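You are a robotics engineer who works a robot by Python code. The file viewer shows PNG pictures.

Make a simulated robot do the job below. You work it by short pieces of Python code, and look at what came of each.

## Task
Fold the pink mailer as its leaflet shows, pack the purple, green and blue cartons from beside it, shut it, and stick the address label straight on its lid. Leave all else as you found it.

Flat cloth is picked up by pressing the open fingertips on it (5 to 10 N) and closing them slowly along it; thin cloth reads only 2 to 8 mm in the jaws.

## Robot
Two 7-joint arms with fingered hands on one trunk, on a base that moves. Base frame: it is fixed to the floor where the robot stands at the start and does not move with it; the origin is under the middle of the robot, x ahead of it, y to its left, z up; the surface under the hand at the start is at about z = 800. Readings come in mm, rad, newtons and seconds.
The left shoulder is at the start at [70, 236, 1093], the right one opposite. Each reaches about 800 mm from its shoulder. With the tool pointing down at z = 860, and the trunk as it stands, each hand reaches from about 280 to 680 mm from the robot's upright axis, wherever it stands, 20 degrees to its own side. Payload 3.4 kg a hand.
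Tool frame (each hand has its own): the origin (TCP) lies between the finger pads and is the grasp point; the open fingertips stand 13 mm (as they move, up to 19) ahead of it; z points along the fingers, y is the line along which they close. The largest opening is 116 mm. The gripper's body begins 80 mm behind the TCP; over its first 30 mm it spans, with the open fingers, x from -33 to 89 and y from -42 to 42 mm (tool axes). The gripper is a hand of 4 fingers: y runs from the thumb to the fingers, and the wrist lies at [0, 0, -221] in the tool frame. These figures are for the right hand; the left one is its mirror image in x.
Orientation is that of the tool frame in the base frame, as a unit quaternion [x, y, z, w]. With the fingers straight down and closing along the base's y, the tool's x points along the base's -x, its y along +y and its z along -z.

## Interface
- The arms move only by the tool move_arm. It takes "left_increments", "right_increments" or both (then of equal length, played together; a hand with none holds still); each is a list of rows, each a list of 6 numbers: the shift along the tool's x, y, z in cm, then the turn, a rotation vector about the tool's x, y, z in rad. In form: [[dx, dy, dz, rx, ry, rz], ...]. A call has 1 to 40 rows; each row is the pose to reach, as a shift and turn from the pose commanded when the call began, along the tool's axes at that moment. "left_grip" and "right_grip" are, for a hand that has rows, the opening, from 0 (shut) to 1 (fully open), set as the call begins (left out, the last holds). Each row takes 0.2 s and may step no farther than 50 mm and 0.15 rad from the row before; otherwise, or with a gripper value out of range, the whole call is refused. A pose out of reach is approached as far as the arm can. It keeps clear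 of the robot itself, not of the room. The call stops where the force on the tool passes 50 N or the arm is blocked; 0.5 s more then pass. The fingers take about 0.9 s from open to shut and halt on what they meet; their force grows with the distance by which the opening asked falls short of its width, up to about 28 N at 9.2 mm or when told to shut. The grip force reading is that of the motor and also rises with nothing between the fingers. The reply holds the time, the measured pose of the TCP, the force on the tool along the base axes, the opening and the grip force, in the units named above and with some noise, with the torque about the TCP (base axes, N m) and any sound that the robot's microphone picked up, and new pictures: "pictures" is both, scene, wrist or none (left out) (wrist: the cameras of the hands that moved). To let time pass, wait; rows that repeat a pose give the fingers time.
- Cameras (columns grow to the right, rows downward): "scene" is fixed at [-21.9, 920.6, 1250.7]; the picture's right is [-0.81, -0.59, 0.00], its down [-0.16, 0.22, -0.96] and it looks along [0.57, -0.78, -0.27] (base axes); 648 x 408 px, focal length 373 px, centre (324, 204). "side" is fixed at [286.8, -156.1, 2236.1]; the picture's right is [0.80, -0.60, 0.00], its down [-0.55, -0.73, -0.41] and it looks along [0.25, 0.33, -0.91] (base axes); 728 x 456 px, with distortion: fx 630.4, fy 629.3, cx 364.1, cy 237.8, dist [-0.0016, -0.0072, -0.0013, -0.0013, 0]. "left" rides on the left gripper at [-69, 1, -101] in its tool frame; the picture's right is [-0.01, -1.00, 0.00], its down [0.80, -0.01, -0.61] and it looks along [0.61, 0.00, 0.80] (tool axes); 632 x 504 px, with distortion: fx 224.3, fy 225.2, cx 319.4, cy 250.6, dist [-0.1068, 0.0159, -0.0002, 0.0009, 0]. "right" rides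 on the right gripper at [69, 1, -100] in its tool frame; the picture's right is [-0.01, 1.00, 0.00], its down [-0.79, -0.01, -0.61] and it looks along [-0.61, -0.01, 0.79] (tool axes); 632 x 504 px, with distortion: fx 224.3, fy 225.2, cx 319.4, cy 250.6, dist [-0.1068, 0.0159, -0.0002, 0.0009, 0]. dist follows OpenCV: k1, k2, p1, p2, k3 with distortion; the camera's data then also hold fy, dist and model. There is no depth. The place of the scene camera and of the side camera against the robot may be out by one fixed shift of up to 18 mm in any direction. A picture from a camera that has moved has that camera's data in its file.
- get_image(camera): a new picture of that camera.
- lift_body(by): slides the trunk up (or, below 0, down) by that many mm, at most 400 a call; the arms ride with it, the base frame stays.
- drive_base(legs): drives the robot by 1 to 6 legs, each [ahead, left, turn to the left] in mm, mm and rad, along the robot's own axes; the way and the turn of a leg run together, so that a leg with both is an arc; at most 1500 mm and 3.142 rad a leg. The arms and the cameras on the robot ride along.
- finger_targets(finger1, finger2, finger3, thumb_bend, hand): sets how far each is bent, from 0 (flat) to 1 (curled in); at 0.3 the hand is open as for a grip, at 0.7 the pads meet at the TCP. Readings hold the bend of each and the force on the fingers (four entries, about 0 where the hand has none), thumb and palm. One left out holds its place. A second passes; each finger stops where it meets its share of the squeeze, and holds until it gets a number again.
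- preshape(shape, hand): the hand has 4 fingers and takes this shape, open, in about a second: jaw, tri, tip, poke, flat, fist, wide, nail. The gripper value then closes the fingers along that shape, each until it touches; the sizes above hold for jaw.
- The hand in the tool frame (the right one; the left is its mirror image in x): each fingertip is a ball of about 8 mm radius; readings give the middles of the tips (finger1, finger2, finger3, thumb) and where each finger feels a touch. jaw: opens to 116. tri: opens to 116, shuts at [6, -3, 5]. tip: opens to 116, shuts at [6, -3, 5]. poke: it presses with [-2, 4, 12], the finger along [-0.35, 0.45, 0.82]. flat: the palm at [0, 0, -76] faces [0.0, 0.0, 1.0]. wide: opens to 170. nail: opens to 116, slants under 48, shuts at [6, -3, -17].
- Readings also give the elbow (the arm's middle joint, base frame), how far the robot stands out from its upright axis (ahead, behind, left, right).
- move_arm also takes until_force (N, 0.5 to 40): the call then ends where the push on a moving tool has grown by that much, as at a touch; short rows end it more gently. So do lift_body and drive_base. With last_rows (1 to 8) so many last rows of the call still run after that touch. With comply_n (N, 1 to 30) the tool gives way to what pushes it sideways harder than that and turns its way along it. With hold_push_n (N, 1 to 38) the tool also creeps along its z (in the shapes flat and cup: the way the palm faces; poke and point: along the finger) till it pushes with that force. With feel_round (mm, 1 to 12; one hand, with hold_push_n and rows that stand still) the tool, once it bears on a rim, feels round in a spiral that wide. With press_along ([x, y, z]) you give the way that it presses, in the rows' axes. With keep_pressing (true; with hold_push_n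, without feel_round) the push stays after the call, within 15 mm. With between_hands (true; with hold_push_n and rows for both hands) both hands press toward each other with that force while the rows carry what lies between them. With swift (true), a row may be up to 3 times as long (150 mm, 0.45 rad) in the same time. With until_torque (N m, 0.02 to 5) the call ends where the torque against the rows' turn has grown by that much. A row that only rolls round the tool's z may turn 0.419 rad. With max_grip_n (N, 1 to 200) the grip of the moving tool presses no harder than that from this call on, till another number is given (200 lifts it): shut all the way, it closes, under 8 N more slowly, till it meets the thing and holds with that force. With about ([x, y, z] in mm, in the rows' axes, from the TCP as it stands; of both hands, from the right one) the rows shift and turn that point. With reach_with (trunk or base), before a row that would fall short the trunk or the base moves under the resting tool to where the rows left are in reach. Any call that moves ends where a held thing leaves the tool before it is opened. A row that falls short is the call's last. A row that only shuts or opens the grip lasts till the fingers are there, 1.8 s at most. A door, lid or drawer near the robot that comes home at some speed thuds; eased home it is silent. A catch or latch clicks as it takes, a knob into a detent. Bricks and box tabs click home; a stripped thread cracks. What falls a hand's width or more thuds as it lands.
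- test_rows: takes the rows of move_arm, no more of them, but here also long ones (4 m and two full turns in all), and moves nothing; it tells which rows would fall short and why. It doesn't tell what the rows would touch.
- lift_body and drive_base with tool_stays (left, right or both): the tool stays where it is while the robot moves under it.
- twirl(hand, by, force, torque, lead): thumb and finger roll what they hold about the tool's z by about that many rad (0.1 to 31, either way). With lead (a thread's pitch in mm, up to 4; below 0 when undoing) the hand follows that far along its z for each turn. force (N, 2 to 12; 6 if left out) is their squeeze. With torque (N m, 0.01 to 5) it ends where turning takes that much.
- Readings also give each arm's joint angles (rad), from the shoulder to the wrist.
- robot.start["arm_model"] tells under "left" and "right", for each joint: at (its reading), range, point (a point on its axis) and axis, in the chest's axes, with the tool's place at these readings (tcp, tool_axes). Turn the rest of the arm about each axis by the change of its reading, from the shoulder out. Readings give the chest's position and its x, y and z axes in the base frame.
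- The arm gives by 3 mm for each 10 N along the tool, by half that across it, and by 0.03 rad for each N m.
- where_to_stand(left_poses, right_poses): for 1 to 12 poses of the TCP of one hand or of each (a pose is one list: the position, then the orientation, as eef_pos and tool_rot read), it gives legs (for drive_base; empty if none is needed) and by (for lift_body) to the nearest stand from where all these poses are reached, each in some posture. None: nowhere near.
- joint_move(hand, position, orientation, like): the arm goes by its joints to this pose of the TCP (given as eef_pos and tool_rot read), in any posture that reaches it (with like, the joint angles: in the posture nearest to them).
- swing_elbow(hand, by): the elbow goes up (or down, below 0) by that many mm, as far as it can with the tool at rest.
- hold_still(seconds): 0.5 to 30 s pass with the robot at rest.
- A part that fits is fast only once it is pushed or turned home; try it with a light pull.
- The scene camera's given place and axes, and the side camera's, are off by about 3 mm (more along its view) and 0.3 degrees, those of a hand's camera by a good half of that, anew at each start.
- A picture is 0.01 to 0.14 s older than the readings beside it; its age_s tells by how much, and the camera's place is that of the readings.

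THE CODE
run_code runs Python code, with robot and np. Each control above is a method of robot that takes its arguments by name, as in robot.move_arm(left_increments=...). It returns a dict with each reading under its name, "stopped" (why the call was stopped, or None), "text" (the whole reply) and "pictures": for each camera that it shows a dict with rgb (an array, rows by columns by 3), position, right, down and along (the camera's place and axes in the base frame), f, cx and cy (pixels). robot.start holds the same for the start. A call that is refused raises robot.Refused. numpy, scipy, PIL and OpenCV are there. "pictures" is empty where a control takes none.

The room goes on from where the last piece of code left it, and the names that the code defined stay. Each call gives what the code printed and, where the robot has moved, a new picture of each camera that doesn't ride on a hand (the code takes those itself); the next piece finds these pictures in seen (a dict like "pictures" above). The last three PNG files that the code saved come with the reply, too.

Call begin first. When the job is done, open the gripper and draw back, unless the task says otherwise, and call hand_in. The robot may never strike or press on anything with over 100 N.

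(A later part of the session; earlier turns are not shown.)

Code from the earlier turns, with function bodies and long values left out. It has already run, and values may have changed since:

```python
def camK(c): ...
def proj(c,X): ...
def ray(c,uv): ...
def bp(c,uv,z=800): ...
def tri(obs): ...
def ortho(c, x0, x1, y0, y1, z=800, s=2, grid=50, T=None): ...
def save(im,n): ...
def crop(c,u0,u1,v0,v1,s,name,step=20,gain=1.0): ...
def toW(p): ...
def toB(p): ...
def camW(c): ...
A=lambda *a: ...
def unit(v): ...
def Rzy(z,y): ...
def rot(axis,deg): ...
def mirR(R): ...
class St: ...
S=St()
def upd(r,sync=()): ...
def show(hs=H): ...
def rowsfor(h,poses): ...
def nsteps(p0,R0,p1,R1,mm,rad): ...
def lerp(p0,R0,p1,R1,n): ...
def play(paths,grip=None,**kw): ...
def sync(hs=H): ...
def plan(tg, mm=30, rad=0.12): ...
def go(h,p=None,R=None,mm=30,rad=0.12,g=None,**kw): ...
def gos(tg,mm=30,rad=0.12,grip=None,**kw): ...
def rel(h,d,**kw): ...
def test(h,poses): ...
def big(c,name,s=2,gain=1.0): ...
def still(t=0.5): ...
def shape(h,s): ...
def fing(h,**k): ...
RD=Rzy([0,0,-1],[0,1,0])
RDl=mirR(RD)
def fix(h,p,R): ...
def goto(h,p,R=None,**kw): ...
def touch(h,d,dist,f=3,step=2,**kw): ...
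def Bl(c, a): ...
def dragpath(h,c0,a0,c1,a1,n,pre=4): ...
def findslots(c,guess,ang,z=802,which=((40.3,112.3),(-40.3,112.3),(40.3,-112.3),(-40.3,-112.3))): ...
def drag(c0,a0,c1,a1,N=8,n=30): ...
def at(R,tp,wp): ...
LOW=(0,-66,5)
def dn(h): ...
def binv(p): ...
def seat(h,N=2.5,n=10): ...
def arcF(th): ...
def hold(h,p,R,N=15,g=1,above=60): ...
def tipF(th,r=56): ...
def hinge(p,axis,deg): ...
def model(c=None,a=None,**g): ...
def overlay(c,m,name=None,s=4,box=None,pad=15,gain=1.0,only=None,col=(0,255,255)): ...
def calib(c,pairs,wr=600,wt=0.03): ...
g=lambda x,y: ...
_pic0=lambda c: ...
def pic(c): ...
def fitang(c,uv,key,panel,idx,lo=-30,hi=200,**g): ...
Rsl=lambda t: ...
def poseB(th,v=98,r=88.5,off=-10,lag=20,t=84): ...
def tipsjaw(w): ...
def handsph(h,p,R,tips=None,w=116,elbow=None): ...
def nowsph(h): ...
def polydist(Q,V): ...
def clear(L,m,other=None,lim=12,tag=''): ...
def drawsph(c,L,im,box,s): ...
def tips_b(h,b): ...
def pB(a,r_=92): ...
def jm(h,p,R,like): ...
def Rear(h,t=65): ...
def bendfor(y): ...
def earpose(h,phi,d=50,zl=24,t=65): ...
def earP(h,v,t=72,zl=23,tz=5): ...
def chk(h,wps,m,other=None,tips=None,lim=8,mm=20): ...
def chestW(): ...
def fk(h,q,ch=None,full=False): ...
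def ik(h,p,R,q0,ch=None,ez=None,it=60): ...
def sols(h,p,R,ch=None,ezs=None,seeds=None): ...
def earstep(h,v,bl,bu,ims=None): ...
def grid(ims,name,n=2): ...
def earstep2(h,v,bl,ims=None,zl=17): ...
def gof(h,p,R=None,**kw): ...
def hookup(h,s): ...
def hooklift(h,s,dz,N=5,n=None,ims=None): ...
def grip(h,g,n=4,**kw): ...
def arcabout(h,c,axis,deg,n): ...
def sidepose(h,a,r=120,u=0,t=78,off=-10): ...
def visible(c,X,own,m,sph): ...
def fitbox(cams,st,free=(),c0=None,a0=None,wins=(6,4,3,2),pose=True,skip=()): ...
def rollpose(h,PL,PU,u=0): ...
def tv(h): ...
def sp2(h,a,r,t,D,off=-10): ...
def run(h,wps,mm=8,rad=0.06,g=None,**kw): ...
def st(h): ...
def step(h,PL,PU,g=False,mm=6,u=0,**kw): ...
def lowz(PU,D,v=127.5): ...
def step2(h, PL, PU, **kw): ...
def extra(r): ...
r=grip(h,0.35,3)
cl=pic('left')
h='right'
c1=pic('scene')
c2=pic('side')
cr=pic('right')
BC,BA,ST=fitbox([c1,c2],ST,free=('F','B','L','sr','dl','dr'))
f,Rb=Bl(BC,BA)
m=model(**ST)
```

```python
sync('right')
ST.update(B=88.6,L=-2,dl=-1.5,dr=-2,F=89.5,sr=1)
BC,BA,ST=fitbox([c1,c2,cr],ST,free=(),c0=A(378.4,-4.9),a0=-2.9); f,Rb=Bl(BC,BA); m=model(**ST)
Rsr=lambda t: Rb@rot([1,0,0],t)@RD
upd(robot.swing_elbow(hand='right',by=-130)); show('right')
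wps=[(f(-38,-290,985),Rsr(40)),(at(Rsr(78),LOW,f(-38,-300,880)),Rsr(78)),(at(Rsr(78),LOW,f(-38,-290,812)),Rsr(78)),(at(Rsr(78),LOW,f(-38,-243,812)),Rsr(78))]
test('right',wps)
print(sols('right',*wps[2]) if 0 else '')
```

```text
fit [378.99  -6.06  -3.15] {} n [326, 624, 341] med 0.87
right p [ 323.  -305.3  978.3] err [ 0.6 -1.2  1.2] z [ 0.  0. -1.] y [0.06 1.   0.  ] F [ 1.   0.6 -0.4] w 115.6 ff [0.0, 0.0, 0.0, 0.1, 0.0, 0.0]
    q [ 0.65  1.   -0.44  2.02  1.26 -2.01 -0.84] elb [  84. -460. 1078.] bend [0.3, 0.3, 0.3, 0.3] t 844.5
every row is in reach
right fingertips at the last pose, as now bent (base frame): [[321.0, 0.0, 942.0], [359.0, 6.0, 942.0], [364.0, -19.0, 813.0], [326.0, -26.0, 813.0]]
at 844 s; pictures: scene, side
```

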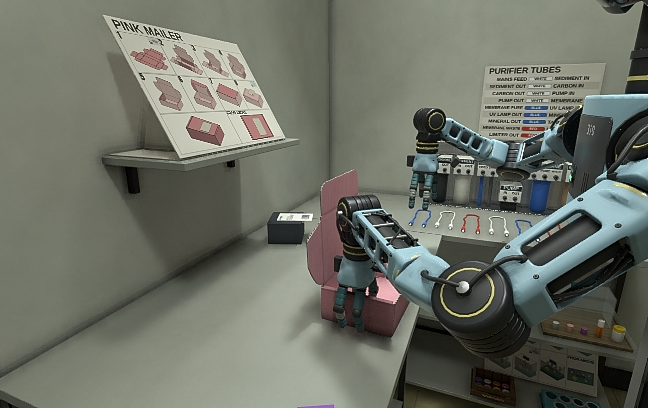

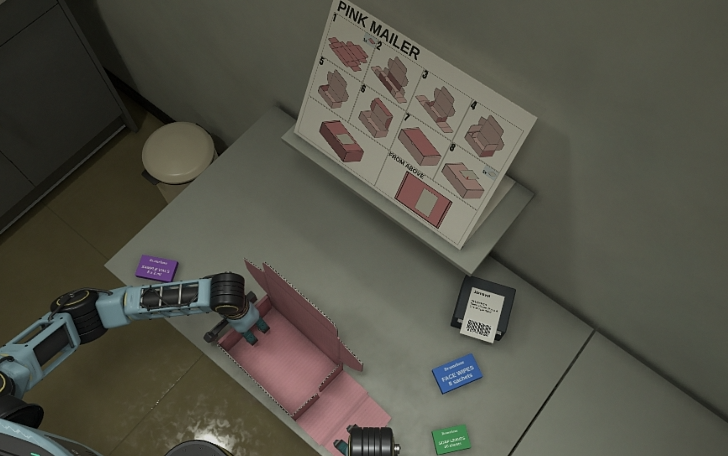

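```python
go('right',f(-38,-290,960),Rsr(30)); 
upd(robot.swing_elbow(hand='right',by=-80)); show('right')
go('right',at(Rsr(78),LOW,f(-38,-292,870)),Rsr(78)); show('right')
c1=pic('scene');c2=pic('side');cr=pic('right'); big(cr,'a.png')
L=handsph('right',*wps[2]); print([(n,c.round(0).tolist()) for n,c,r in L if n in('box','cam','wrist')])
# left: test of tipping back with the left wall gripped
p,R,g_,t=rollpose('left',(128,40),(102,40))
c=f(77.5,0,800); test('left',[(p,R)]+[(c+rot(Rb[:,1],a)@(p-c),rot(Rb[:,1],a)@R) for a in (6,12,17)])
```

```text
right p [ 326.1 -293.9  961.2] err [ 1.  -0.4  1.2] z [ 0.03  0.5  -0.86] y [0.05 0.86 0.5 ] F [-0.  -0.2 -0.8] w 115.6 ff [0.1, 0.0, 0.0, 0.0, 0.1, 0.1]
    q [ 0.26  0.87  0.05  1.88  1.49 -1.85 -1.08] elb [  43. -447. 1026.] bend [0.3, 0.3, 0.3, 0.3] t 846.9
right p [ 326.2 -287.9  936.4] err [ 0.7 -1.2  0.8] z [ 0.06  0.98 -0.2 ] y [0.01 0.2  0.98] F [-0.6  0.5  0.1] w 115.6 ff [0.1, 0.1, 0.0, 0.1, 0.0, 0.0]
    q [ 0.11  0.66  0.19  1.39  2.   -1.78 -1.54] elb [  17. -407.  981.] bend [0.3, 0.3, 0.3, 0.3] t 848.8
[('wrist', [314.0, -501.0, 924.0]), ('cam', [247.0, -384.0, 900.0]), ('cam', [269.0, -403.0, 903.0]), ('cam', [251.0, -408.0, 905.0]), ('box', [364.0, -390.0, 899.0]), ('box', [363.0, -409.0, 904.0])]
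every row is in reach
left fingertips at the last pose, as now bent (base frame): [[319.0, 307.0, 869.0], [355.0, 314.0, 858.0], [344.0, 369.0, 857.0], [309.0, 362.0, 868.0]]
at 849 s; pictures: scene, side, a.png
```

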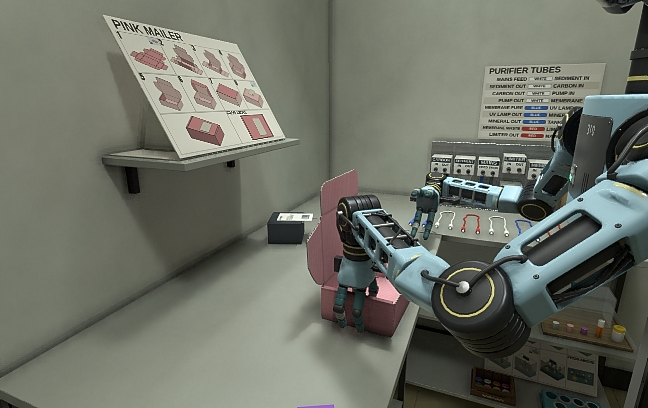

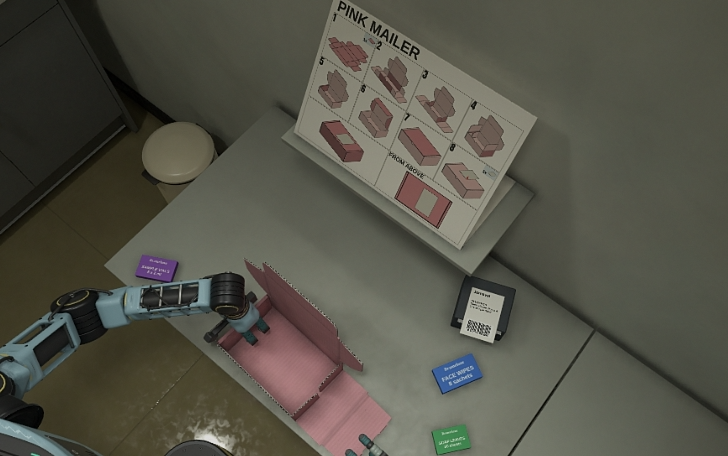

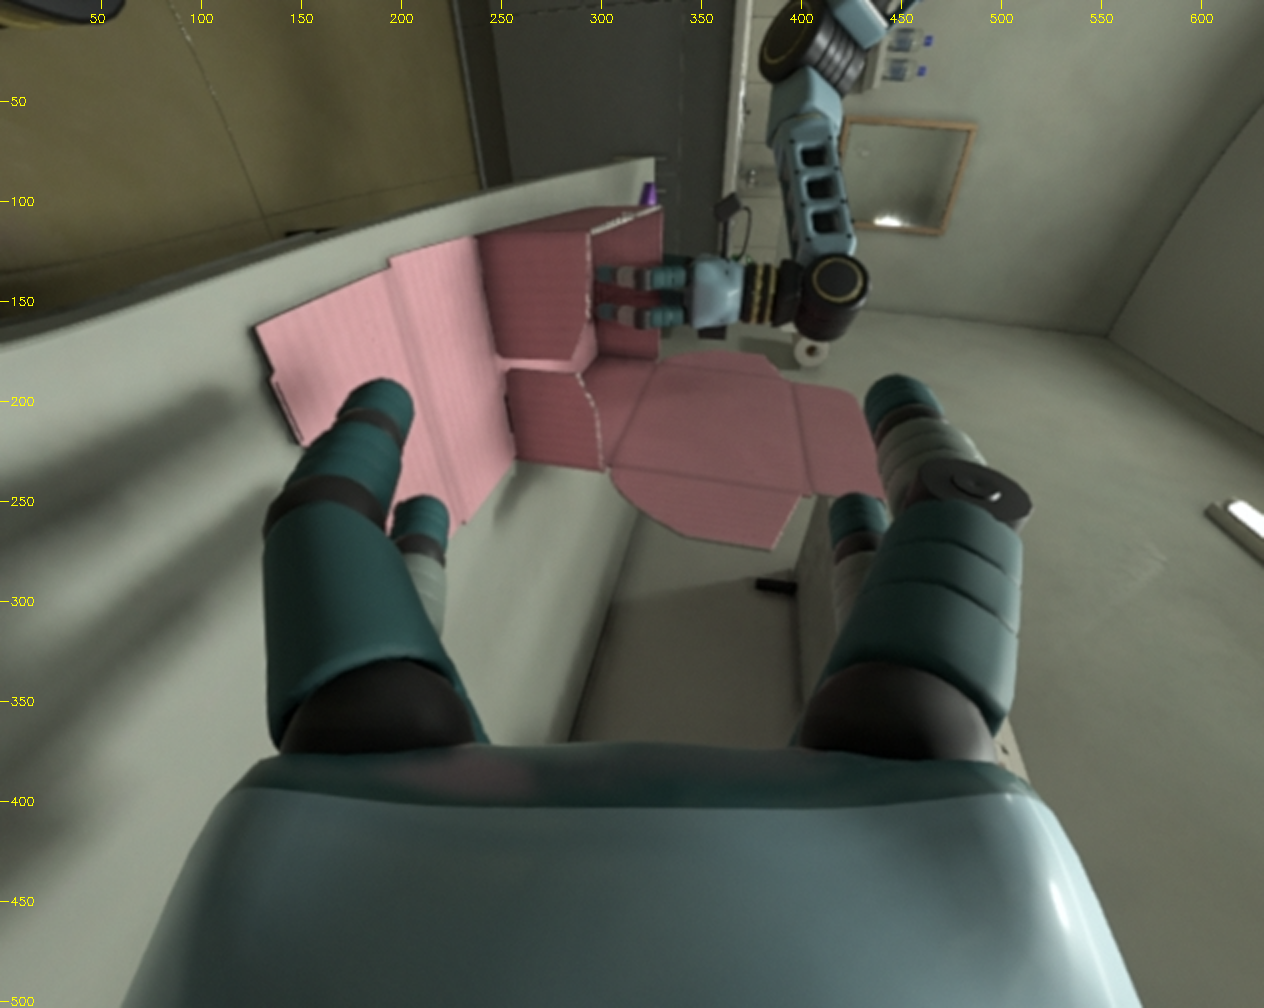

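```python
goto('right',at(Rsr(78),LOW,f(-38,-290,830)),Rsr(78),mm=20)
goto('right',at(Rsr(78),LOW,f(-38,-290,813)),Rsr(78),mm=8,until_force=4); st('right')
h='left'; sync(h)
p,R,g_,t=rollpose(h,(128,38),(103,38)); goto(h,p,R,mm=10); st(h)
grip(h,0,6,max_grip_n=14); st(h)
PIN=(S.cp[h].copy(),S.cR[h].copy())
play({h:arcabout(h,f(77.5,0,800),Rb[:,1],8,8)}); st(h)
c1=pic('scene'); cr=pic('right'); big(cr,'a.png'); crop(c1,290,440,150,350,5,'b.png')
```

```text
right F [-0.5 -1.   1.6] err [-0.3  0.  -0.4] w 115.6 ff [0.0, 0.0, 0.0, 0.0, 0.0, 0.1] tips [[-57.0, 263.9, 140.9], [-18.8, 262.1, 141.2], [-18.4, 290.3, 11.5], [-57.2, 289.6, 11.5]]
left F [-1.1  0.  -0.3] err [-2.9 -0.6 -1.9] w 41.1 ff [0.0, 0.1, 0.1, 0.0, 0.1, 0.0] tips [[-22.1, 86.6, 36.8], [16.2, 87.0, 36.5], [15.5, 143.2, 36.7], [-21.7, 143.4, 36.0]]
left F [-0.6  0.   0.9] err [-0.9  0.8 -0.7] w 5.5 ff [12.6, 12.1, 11.3, 0.1, 13.3, 0.1] tips [[-19.9, 103.9, 38.6], [17.9, 104.0, 38.4], [17.6, 124.4, 38.1], [-20.5, 123.9, 38.8]]
left F [-0.4 -0.1 -0.5] err [ 0.2 -2.3 -1.5] w 5.4 ff [12.6, 12.1, 12.1, 0.0, 12.8, 0.0] tips [[-12.3, 100.8, 50.9], [25.2, 100.9, 45.5], [24.8, 121.3, 45.2], [-12.8, 120.8, 51.2]]
at 858 s; pictures: scene, side, a.png, b.png
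```

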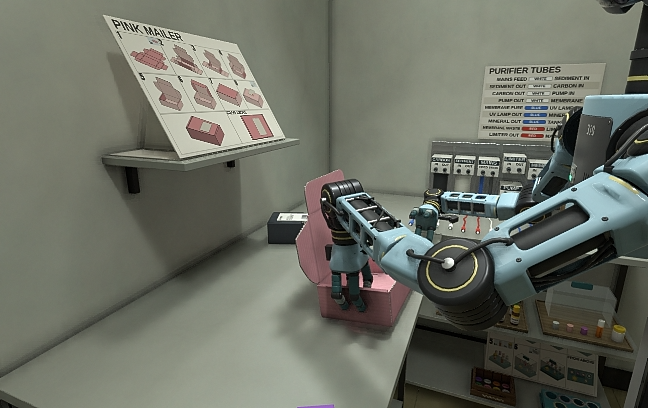

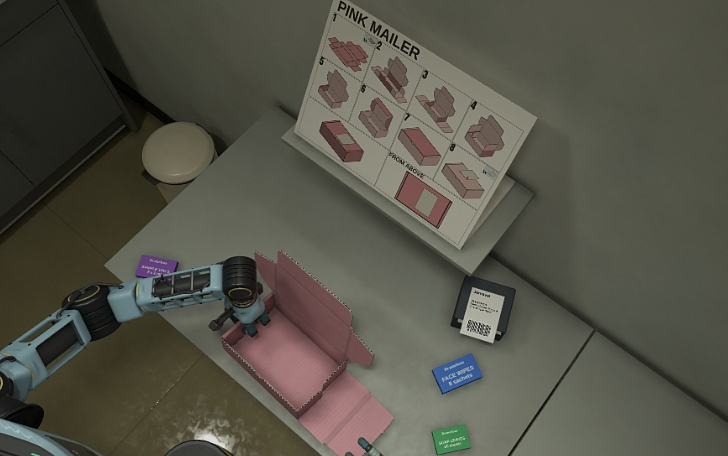

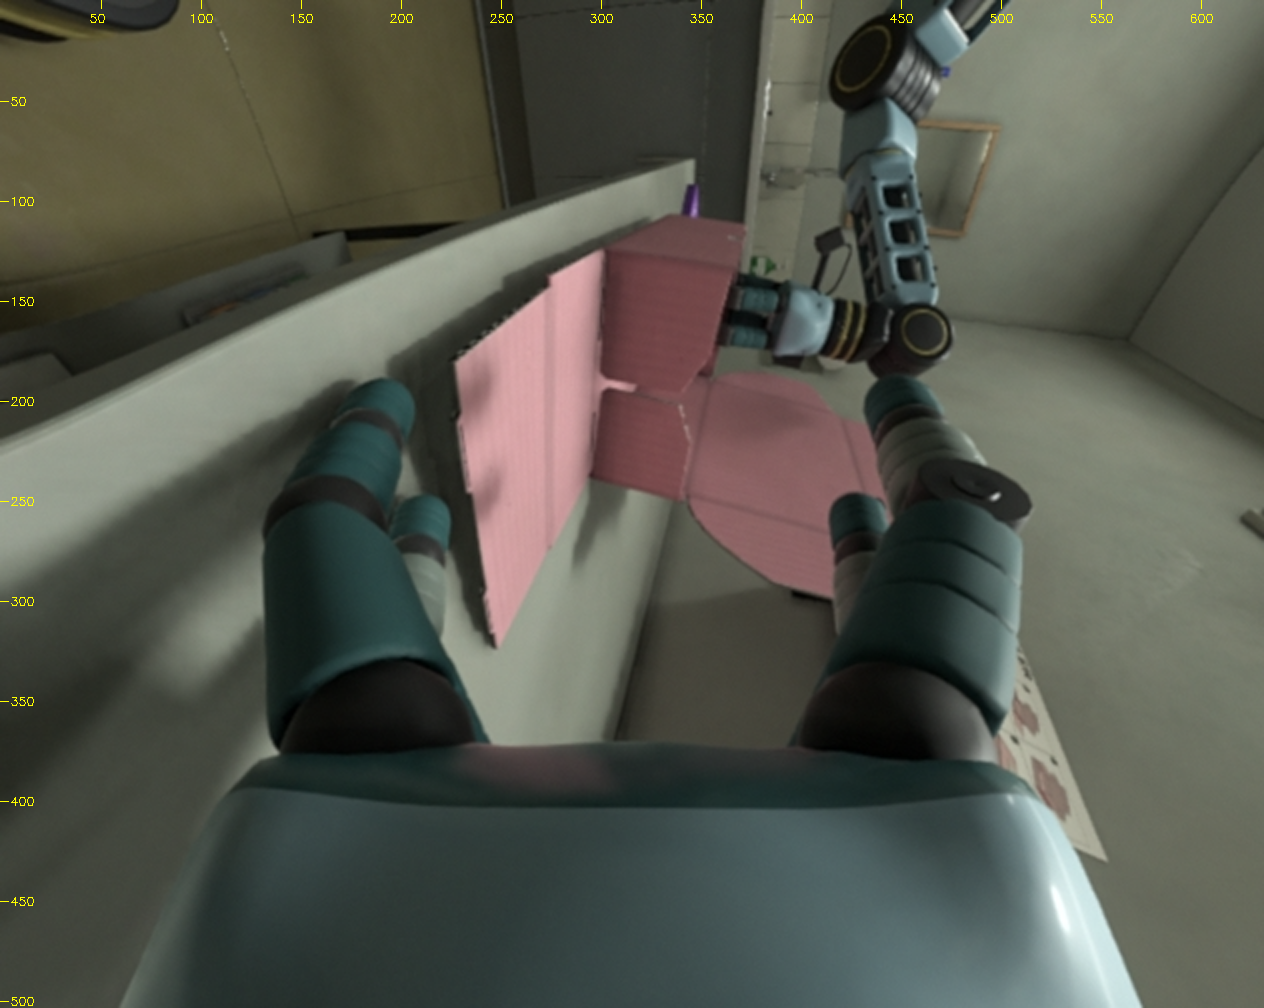

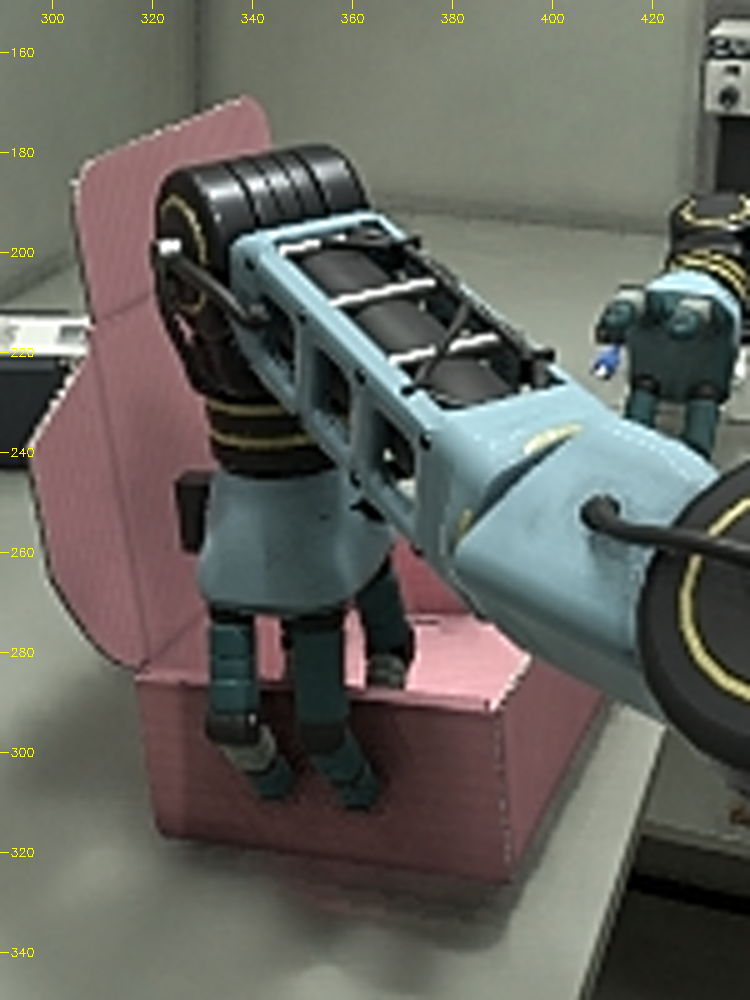

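```python
play({h:arcabout(h,f(77.5,0,800),Rb[:,1],9,9)}); st(h); show(h)
c1=pic('scene'); c2=pic('side'); cr=pic('right')
c=f(77.5,0,800); mt={k:c+(V-c)@rot(Rb[:,1],17).T for k,V in m.items()}
overlay(cr,mt,'a.png',3,box=(130,480,80,380),only=('sr','ir','base','F')); overlay(c2,mt,'b.png',4,pad=30)
```

```text
left F [0.  0.1 0.1] err [-0.4 -2.5 -2.6] w 4.7 ff [12.1, 12.5, 12.8, 0.0, 12.0, 0.0] tips [[-3.5, 100.7, 63.1], [32.7, 100.7, 52.0], [32.3, 121.1, 51.7], [-4.0, 120.7, 63.4]]
left p [401.  105.9 862.1] err [-0.6 -2.5 -2.6] z [-0.28  0.02 -0.96] y [-0.05 -1.   -0.  ] F [0.  0.1 0.1] w 4.7 ff [12.1, 12.5, 12.8, 0.0, 12.0, 0.0]
    q [ 1.04  0.24 -1.01  1.1   1.1  -1.9  -0.91] elb [ 211.  278. 1065.] bend [0.67, 0.68, 0.7, 0.71] t 860.6
at 861 s; pictures: scene, side, a.png, b.png
```

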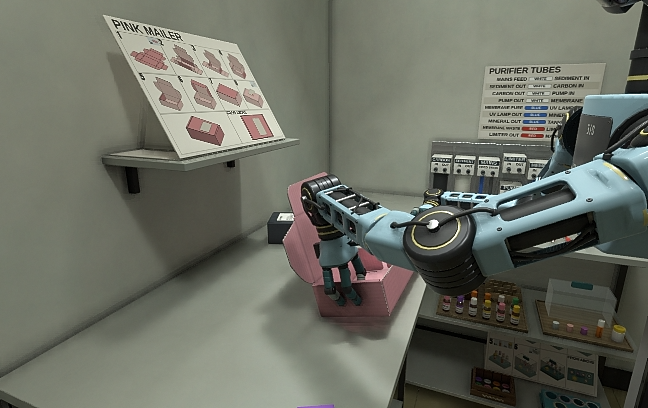

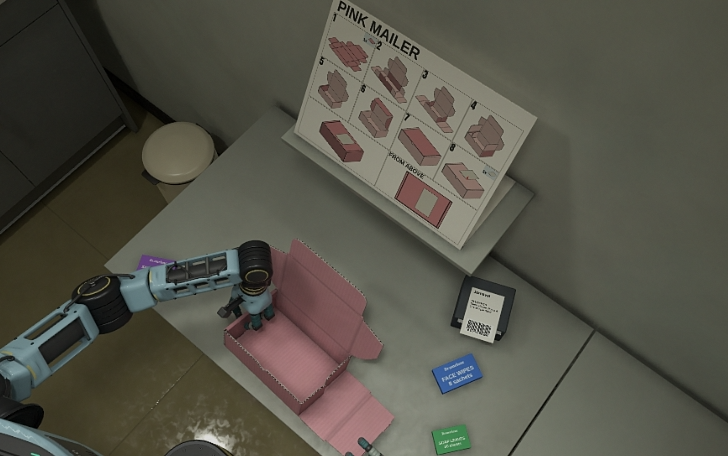

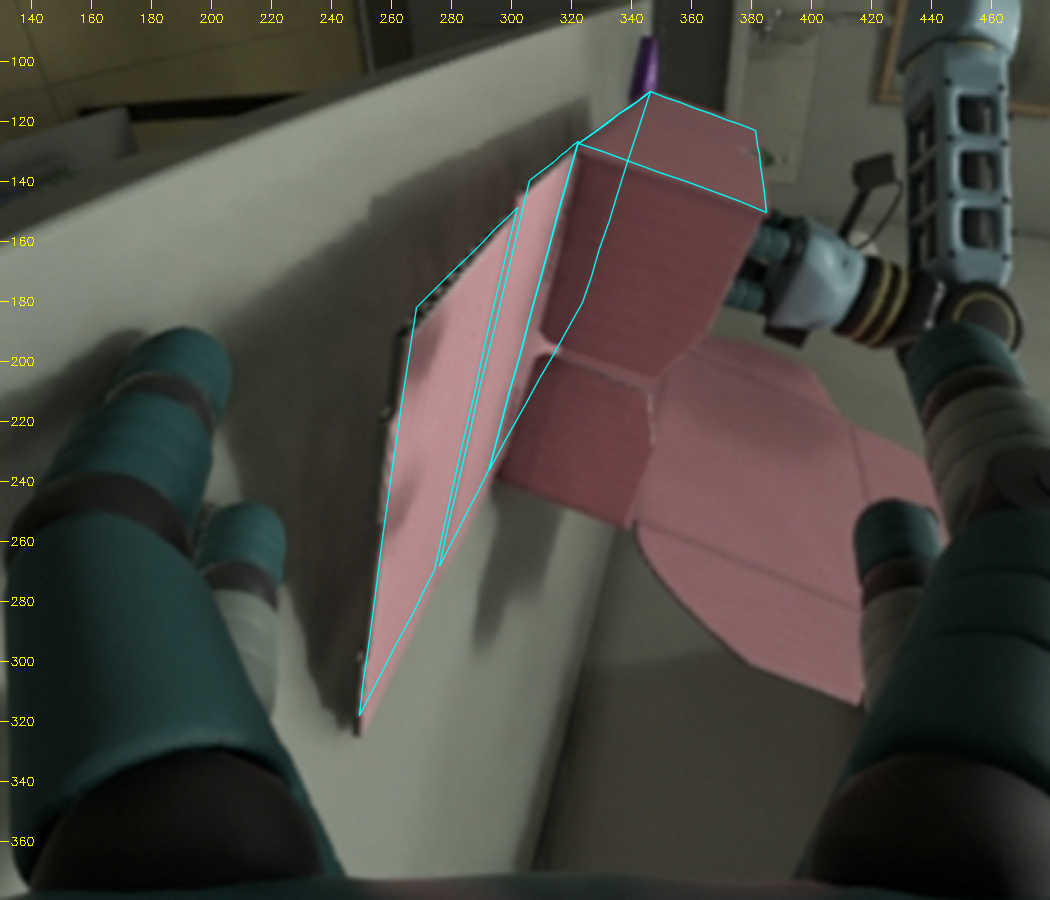

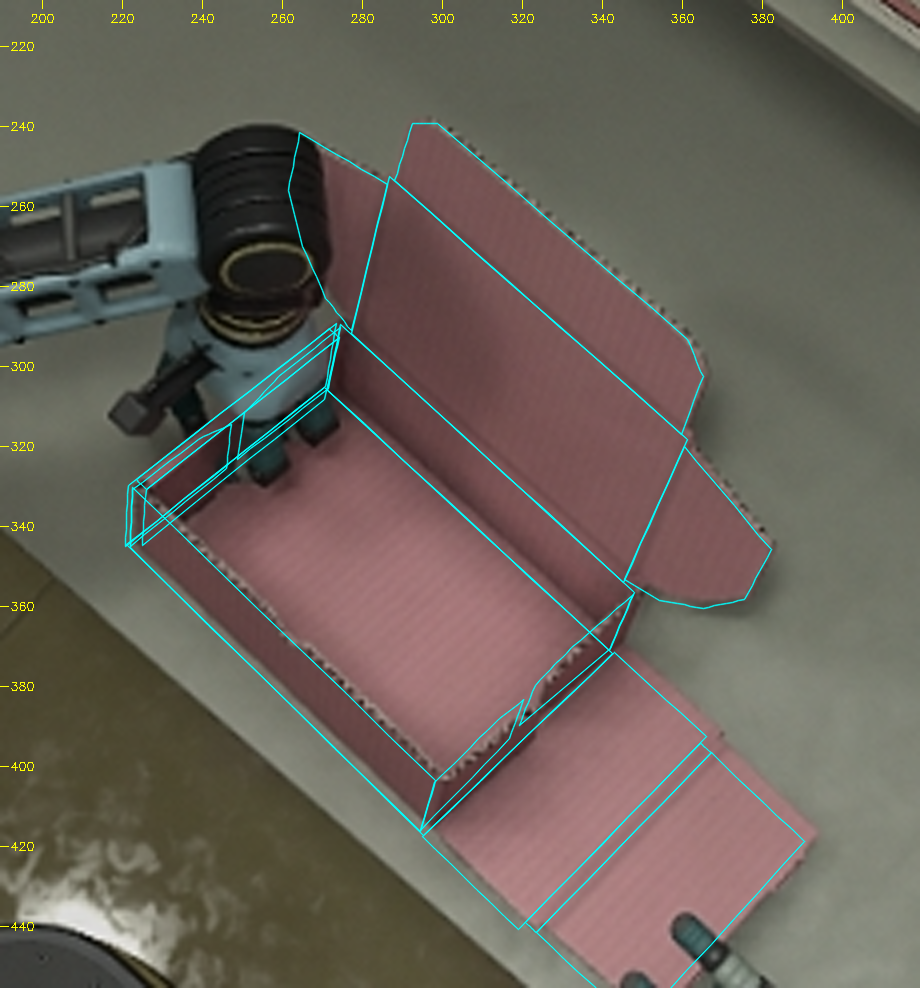

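```python
go('right',at(Rsr(78),LOW,f(-38,-243,813)),Rsr(78),mm=5,until_force=3); st('right')
if not S.r.get('stopped'):
    play({h:arcabout(h,f(77.5,0,800),Rb[:,1],-17,17)}); st(h); st('right')
    grip(h,0.35,3,max_grip_n=200); st(h); st('right')
c1=pic('scene'); c2=pic('side'); cr=pic('right')
overlay(cr,model(**{**ST,'sr':9}),'a.png',3,box=(130,480,80,380),only=('sr','ir','base','F')); overlay(c2,m,'b.png',4,pad=30)
```

```text
right F [ 0.5 -0.3  0.3] err [-0.2 -0.8  0.1] w 115.6 ff [0.0, 0.0, 0.5, 0.1, 0.0, 0.0] tips [[-56.9, 217.4, 141.3], [-18.7, 215.7, 141.7], [-18.3, 244.3, 12.0], [-57.1, 243.6, 12.0]]
left F [ 0.4  0.1 -0.5] err [-0.2 -1.3 -1.8] w 5.6 ff [13.4, 11.9, 13.2, 0.0, 12.6, 0.0] tips [[-18.9, 102.2, 38.7], [18.6, 102.0, 37.3], [18.2, 122.4, 36.9], [-19.9, 121.8, 37.8]]
right F [ 0.5 -0.2 -0.7] err [-0.2 -0.7  0.3] w 115.6 ff [0.1, 0.0, 0.4, 0.0, 0.1, 0.1] tips [[-56.8, 217.3, 141.5], [-18.6, 215.6, 141.9], [-19.2, 245.5, 11.7], [-57.1, 243.5, 12.2]]
left F [-0.6  0.7 -0.9] err [-0.  -1.3 -1.8] w 40.7 ff [0.0, 0.0, 0.1, 0.0, 0.0, 0.1] tips [[-19.2, 86.3, 36.5], [19.5, 86.1, 36.4], [19.5, 141.7, 36.5], [-19.4, 143.1, 37.8]]
right F [ 0.4  0.3 -1.3] err [-0.1 -0.8  0.3] w 115.5 ff [0.0, 0.0, 0.2, 0.0, 0.0, 0.0] tips [[-56.7, 217.4, 141.5], [-18.5, 215.6, 141.8], [-19.8, 244.8, 12.6], [-57.1, 243.7, 12.3]]
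at 868 s; pictures: scene, side, a.png, b.png
```

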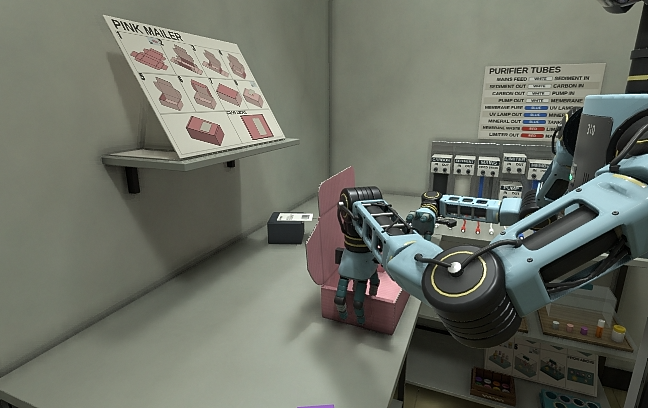

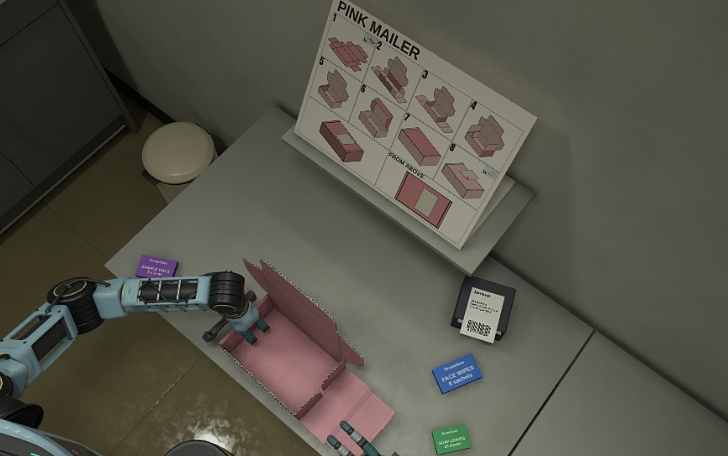

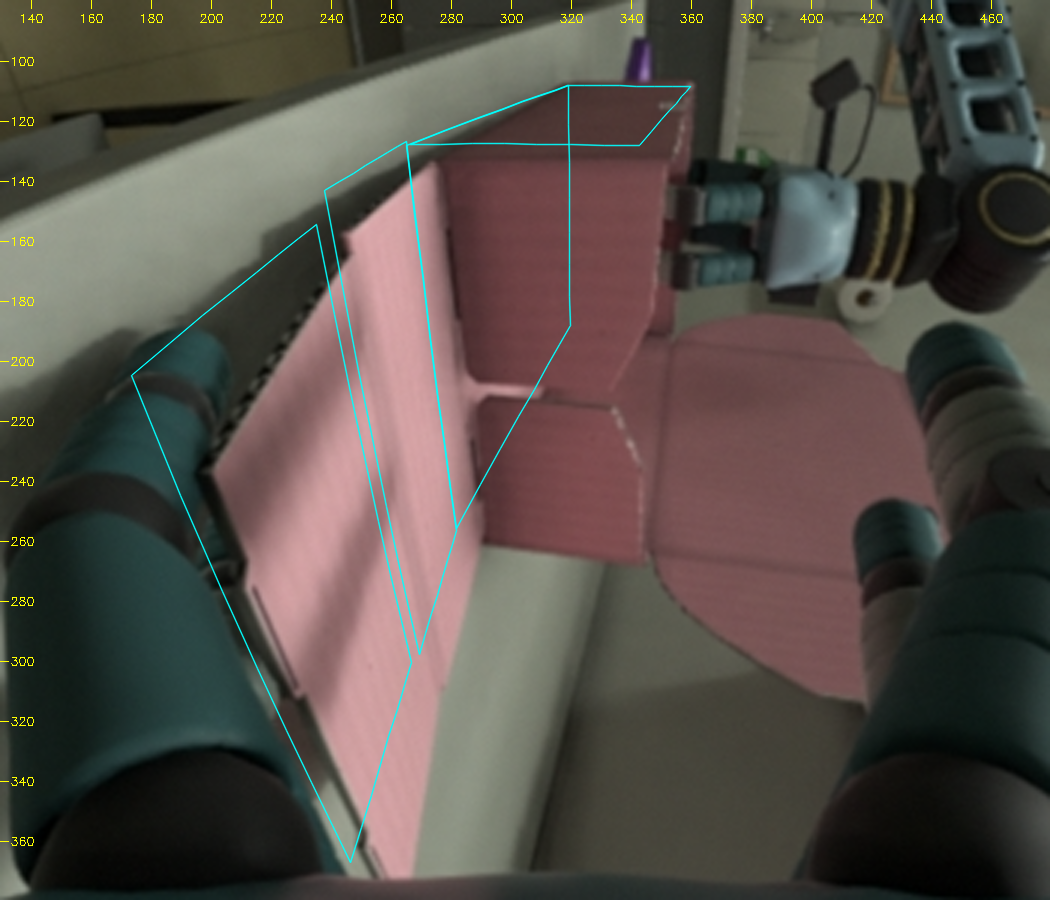

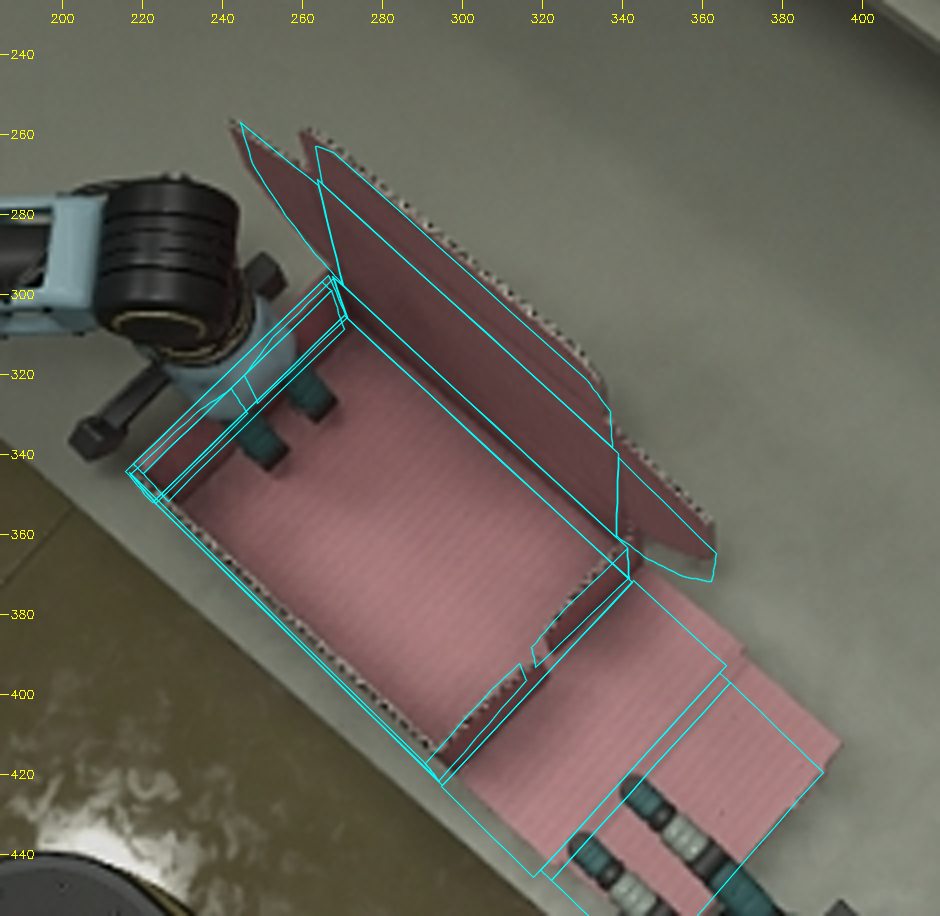

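```python
h='left'
gof(h,S.cp[h]+A(0,0,70),mm=20)
fo,Rbo=Bl(A(381.5,-6),-1.6)
hold(h,fo(0,38,828),Rbo@RDl,N=28,g=0.5,above=82)
r=play({h:[(S.cp[h],S.cR[h])]*4},hold_push_n=28,press_along=dn(h),keep_pressing=True); st(h); st('right')
c1=pic('scene'); c2=pic('side'); cr=pic('right'); cl=pic('left')
BC,BA,ST=fitbox([c1,c2,cr],{**ST,'sr':9},free=('sr',),c0=A(381.5,-6),a0=-1.6); f,Rb=Bl(BC,BA); m=model(**ST)
overlay(cr,m,'a.png',3,box=(130,480,80,380),only=('sr','ir','base','F','eFr','eBr')); overlay(c2,m,'b.png',4,pad=30); overlay(cl,m,'c.png',2,box=(0,632,0,504))
```

```text
left p [383.6  32.6 816.3] err [0. 0. 0.] z [ 0.  0. -1.] y [-0.03 -1.    0.  ] F [-1.2  1.1 27. ] w 58.4 ff [6.0, 2.9, 4.3, 0.0, 13.9, 0.0]
    q [ 0.98  0.24 -1.23  1.36  0.97 -1.6  -0.6 ] elb [ 201.  277. 1046.] bend [0.5, 0.5, 0.5, 0.5] t 875.4
left F [ 1.8  1.5 27.8] err [0. 0. 0.] w 58.3 ff [5.9, 4.3, 4.8, 0.1, 12.8, 0.0] tips [[-15.8, 1.6, 11.3], [22.6, 2.6, 11.1], [20.4, 76.2, 10.0], [-17.4, 75.3, 10.0]]
right F [ 0.3 -0.1 -0.8] err [-3.   0.5 -0.9] w 115.5 ff [0.1, 0.0, 0.4, 0.1, 0.3, 0.0] tips [[-59.7, 216.2, 140.3], [-21.5, 214.4, 140.7], [-22.4, 243.3, 11.4], [-59.7, 242.2, 11.0]]
fit [381.78  -8.57  -1.57] {'sr': 10.3} n [470, 517, 373] med 0.75
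at 876 s; pictures: scene, side, a.png, b.png, c.png
```

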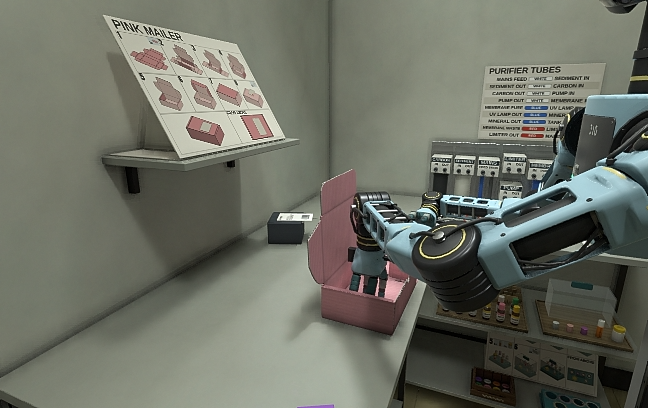

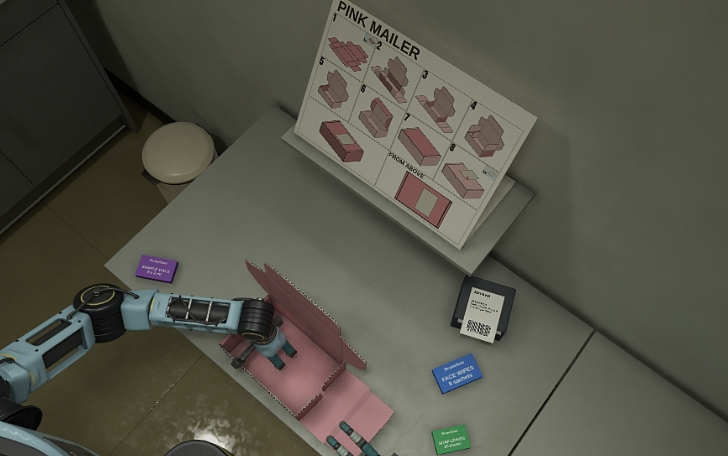

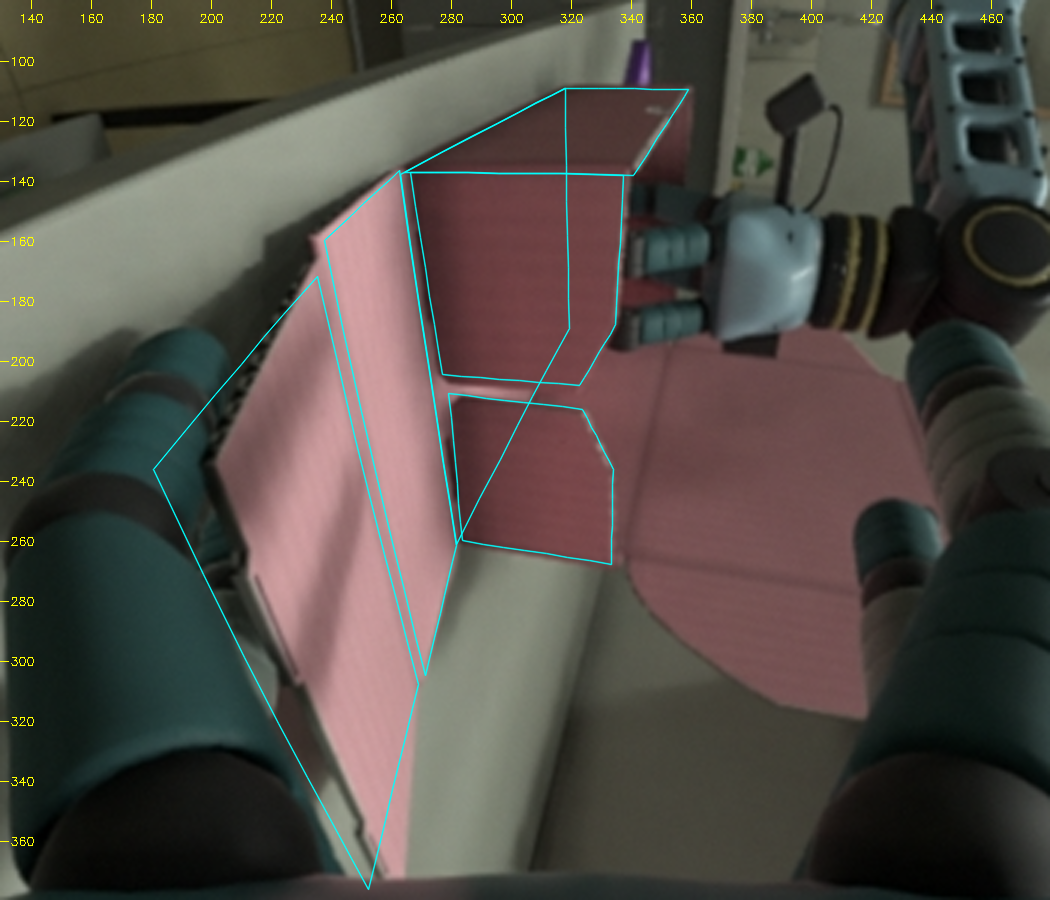

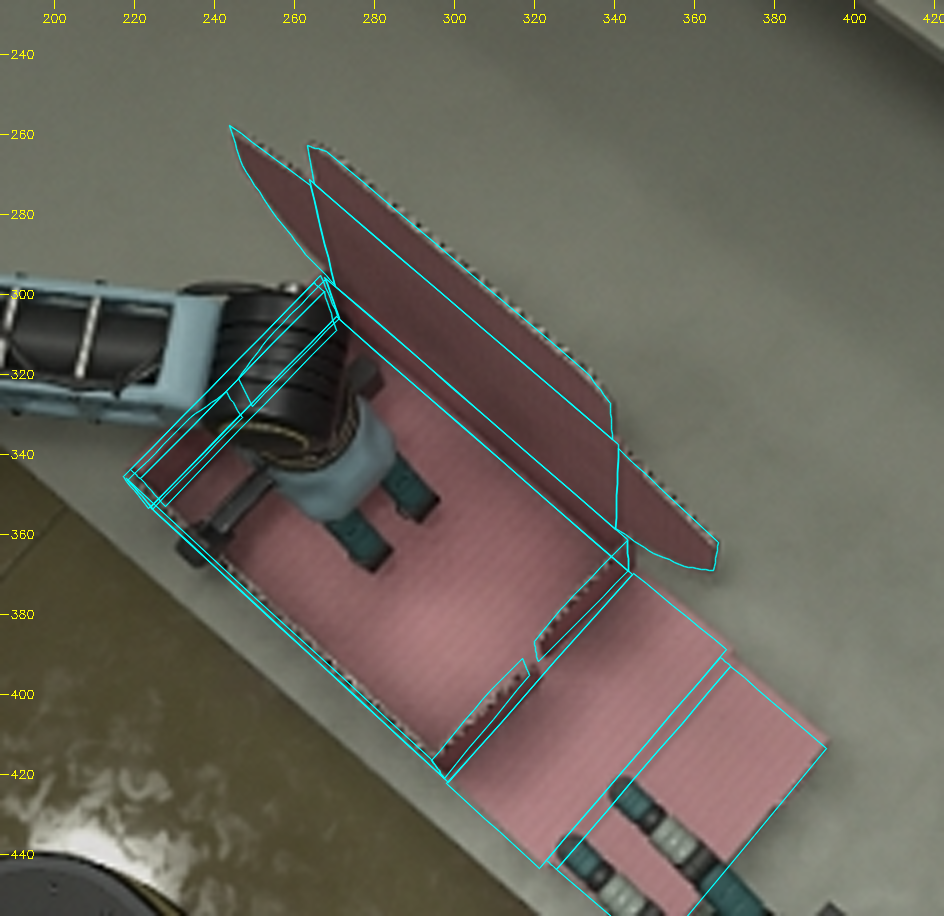

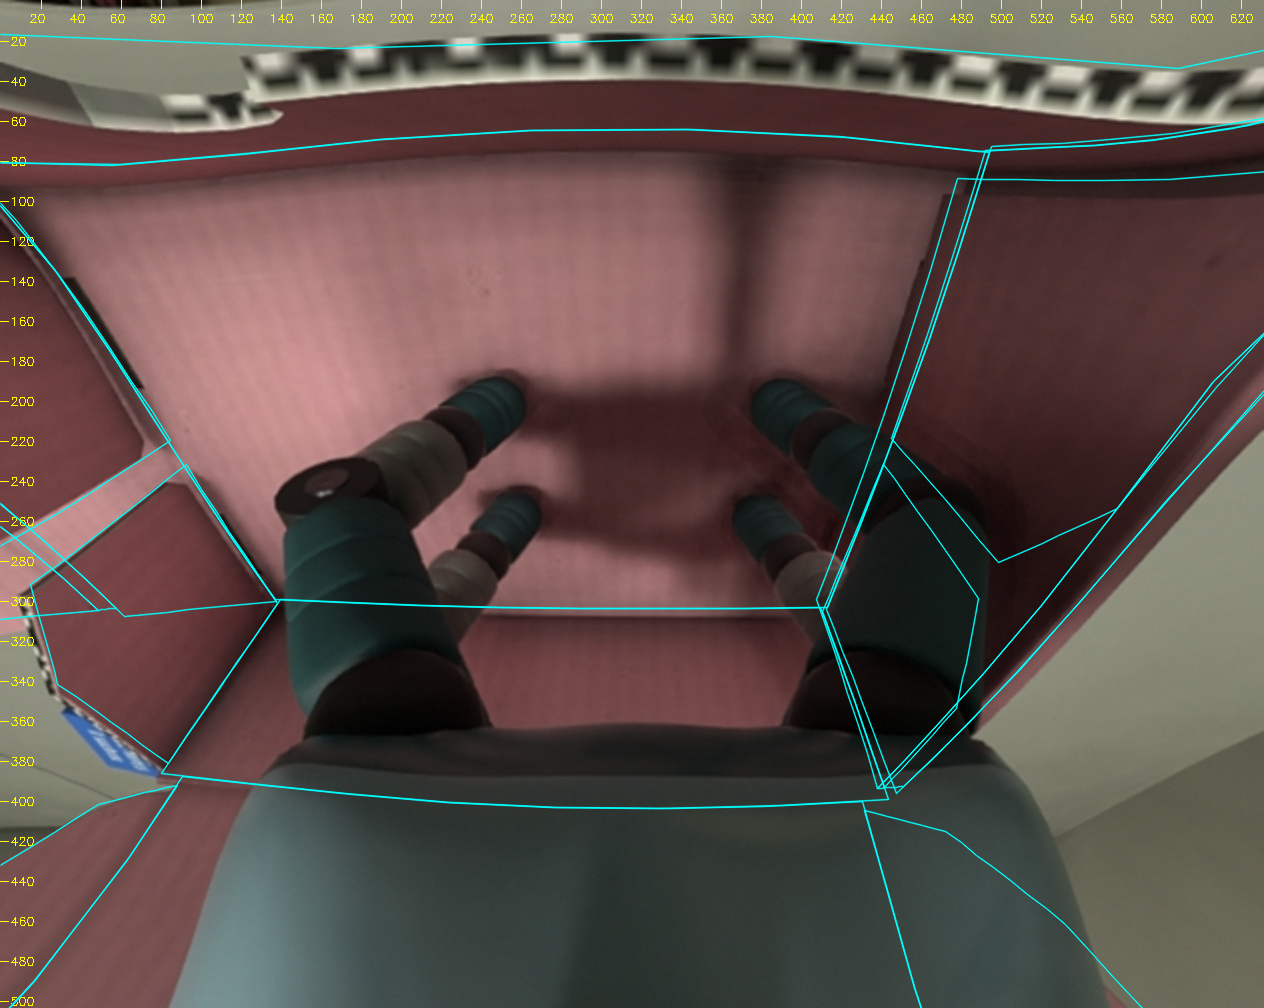

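```python
h='right'
RP=[(16,120,-32),(30,98,-18),(45,75,-5),(60,62,0),(75,60,0),(84,60,0)]
oth=nowsph('left'); ok=True
for a,r_,u in RP:
    p,R=sidepose(h,a,r_,u); res=clear(handsph(h,p,R),model(**{**ST,'sr':a}),oth,lim=10,tag=str((a,r_)))
test(h,[sidepose(h,a,r_,u) for a,r_,u in RP])
```

```text
(16, 120) mid3/ir:-3 mid2/ir:-3 tip3/ir:1 tip2/ir:1
(30, 98) tip3/ir:1 tip2/ir:1 mid3/ir:2 mid2/ir:2 prox3/ir:4 prox2/ir:4
(45, 75) tip2/pr:1 tip3/pr:1 tip3/sr:2 tip2/sr:2 tip3/ir:2 tip2/ir:2 mid3/ir:3 mid2/ir:3 mid3/pr:3 mid2/pr:3 mid3/sr:6 mid2/sr:6
(60, 62) tip3/sr:1 tip2/sr:1 mid3/sr:5 mid2/sr:5 tip3/pr:5 tip2/pr:5 mid3/pr:5 mid2/pr:5 mid3/ir:10 mid2/ir:10
(75, 60) tip3/sr:1 tip2/sr:1 mid3/sr:6 mid2/sr:6 tip3/pr:6 tip2/pr:6 mid3/pr:8 mid2/pr:8
(84, 60) tip3/sr:1 tip2/sr:1 mid3/sr:6 mid2/sr:6 tip3/pr:6 tip2/pr:6 mid3/pr:8 mid2/pr:8
every row is in reach
right fingertips at the last pose, as now bent (base frame): [[343.0, 111.0, 988.0], [380.0, 120.0, 988.0], [386.0, 92.0, 859.0], [349.0, 84.0, 859.0]]
at 876 s; pictures: scene, side
```

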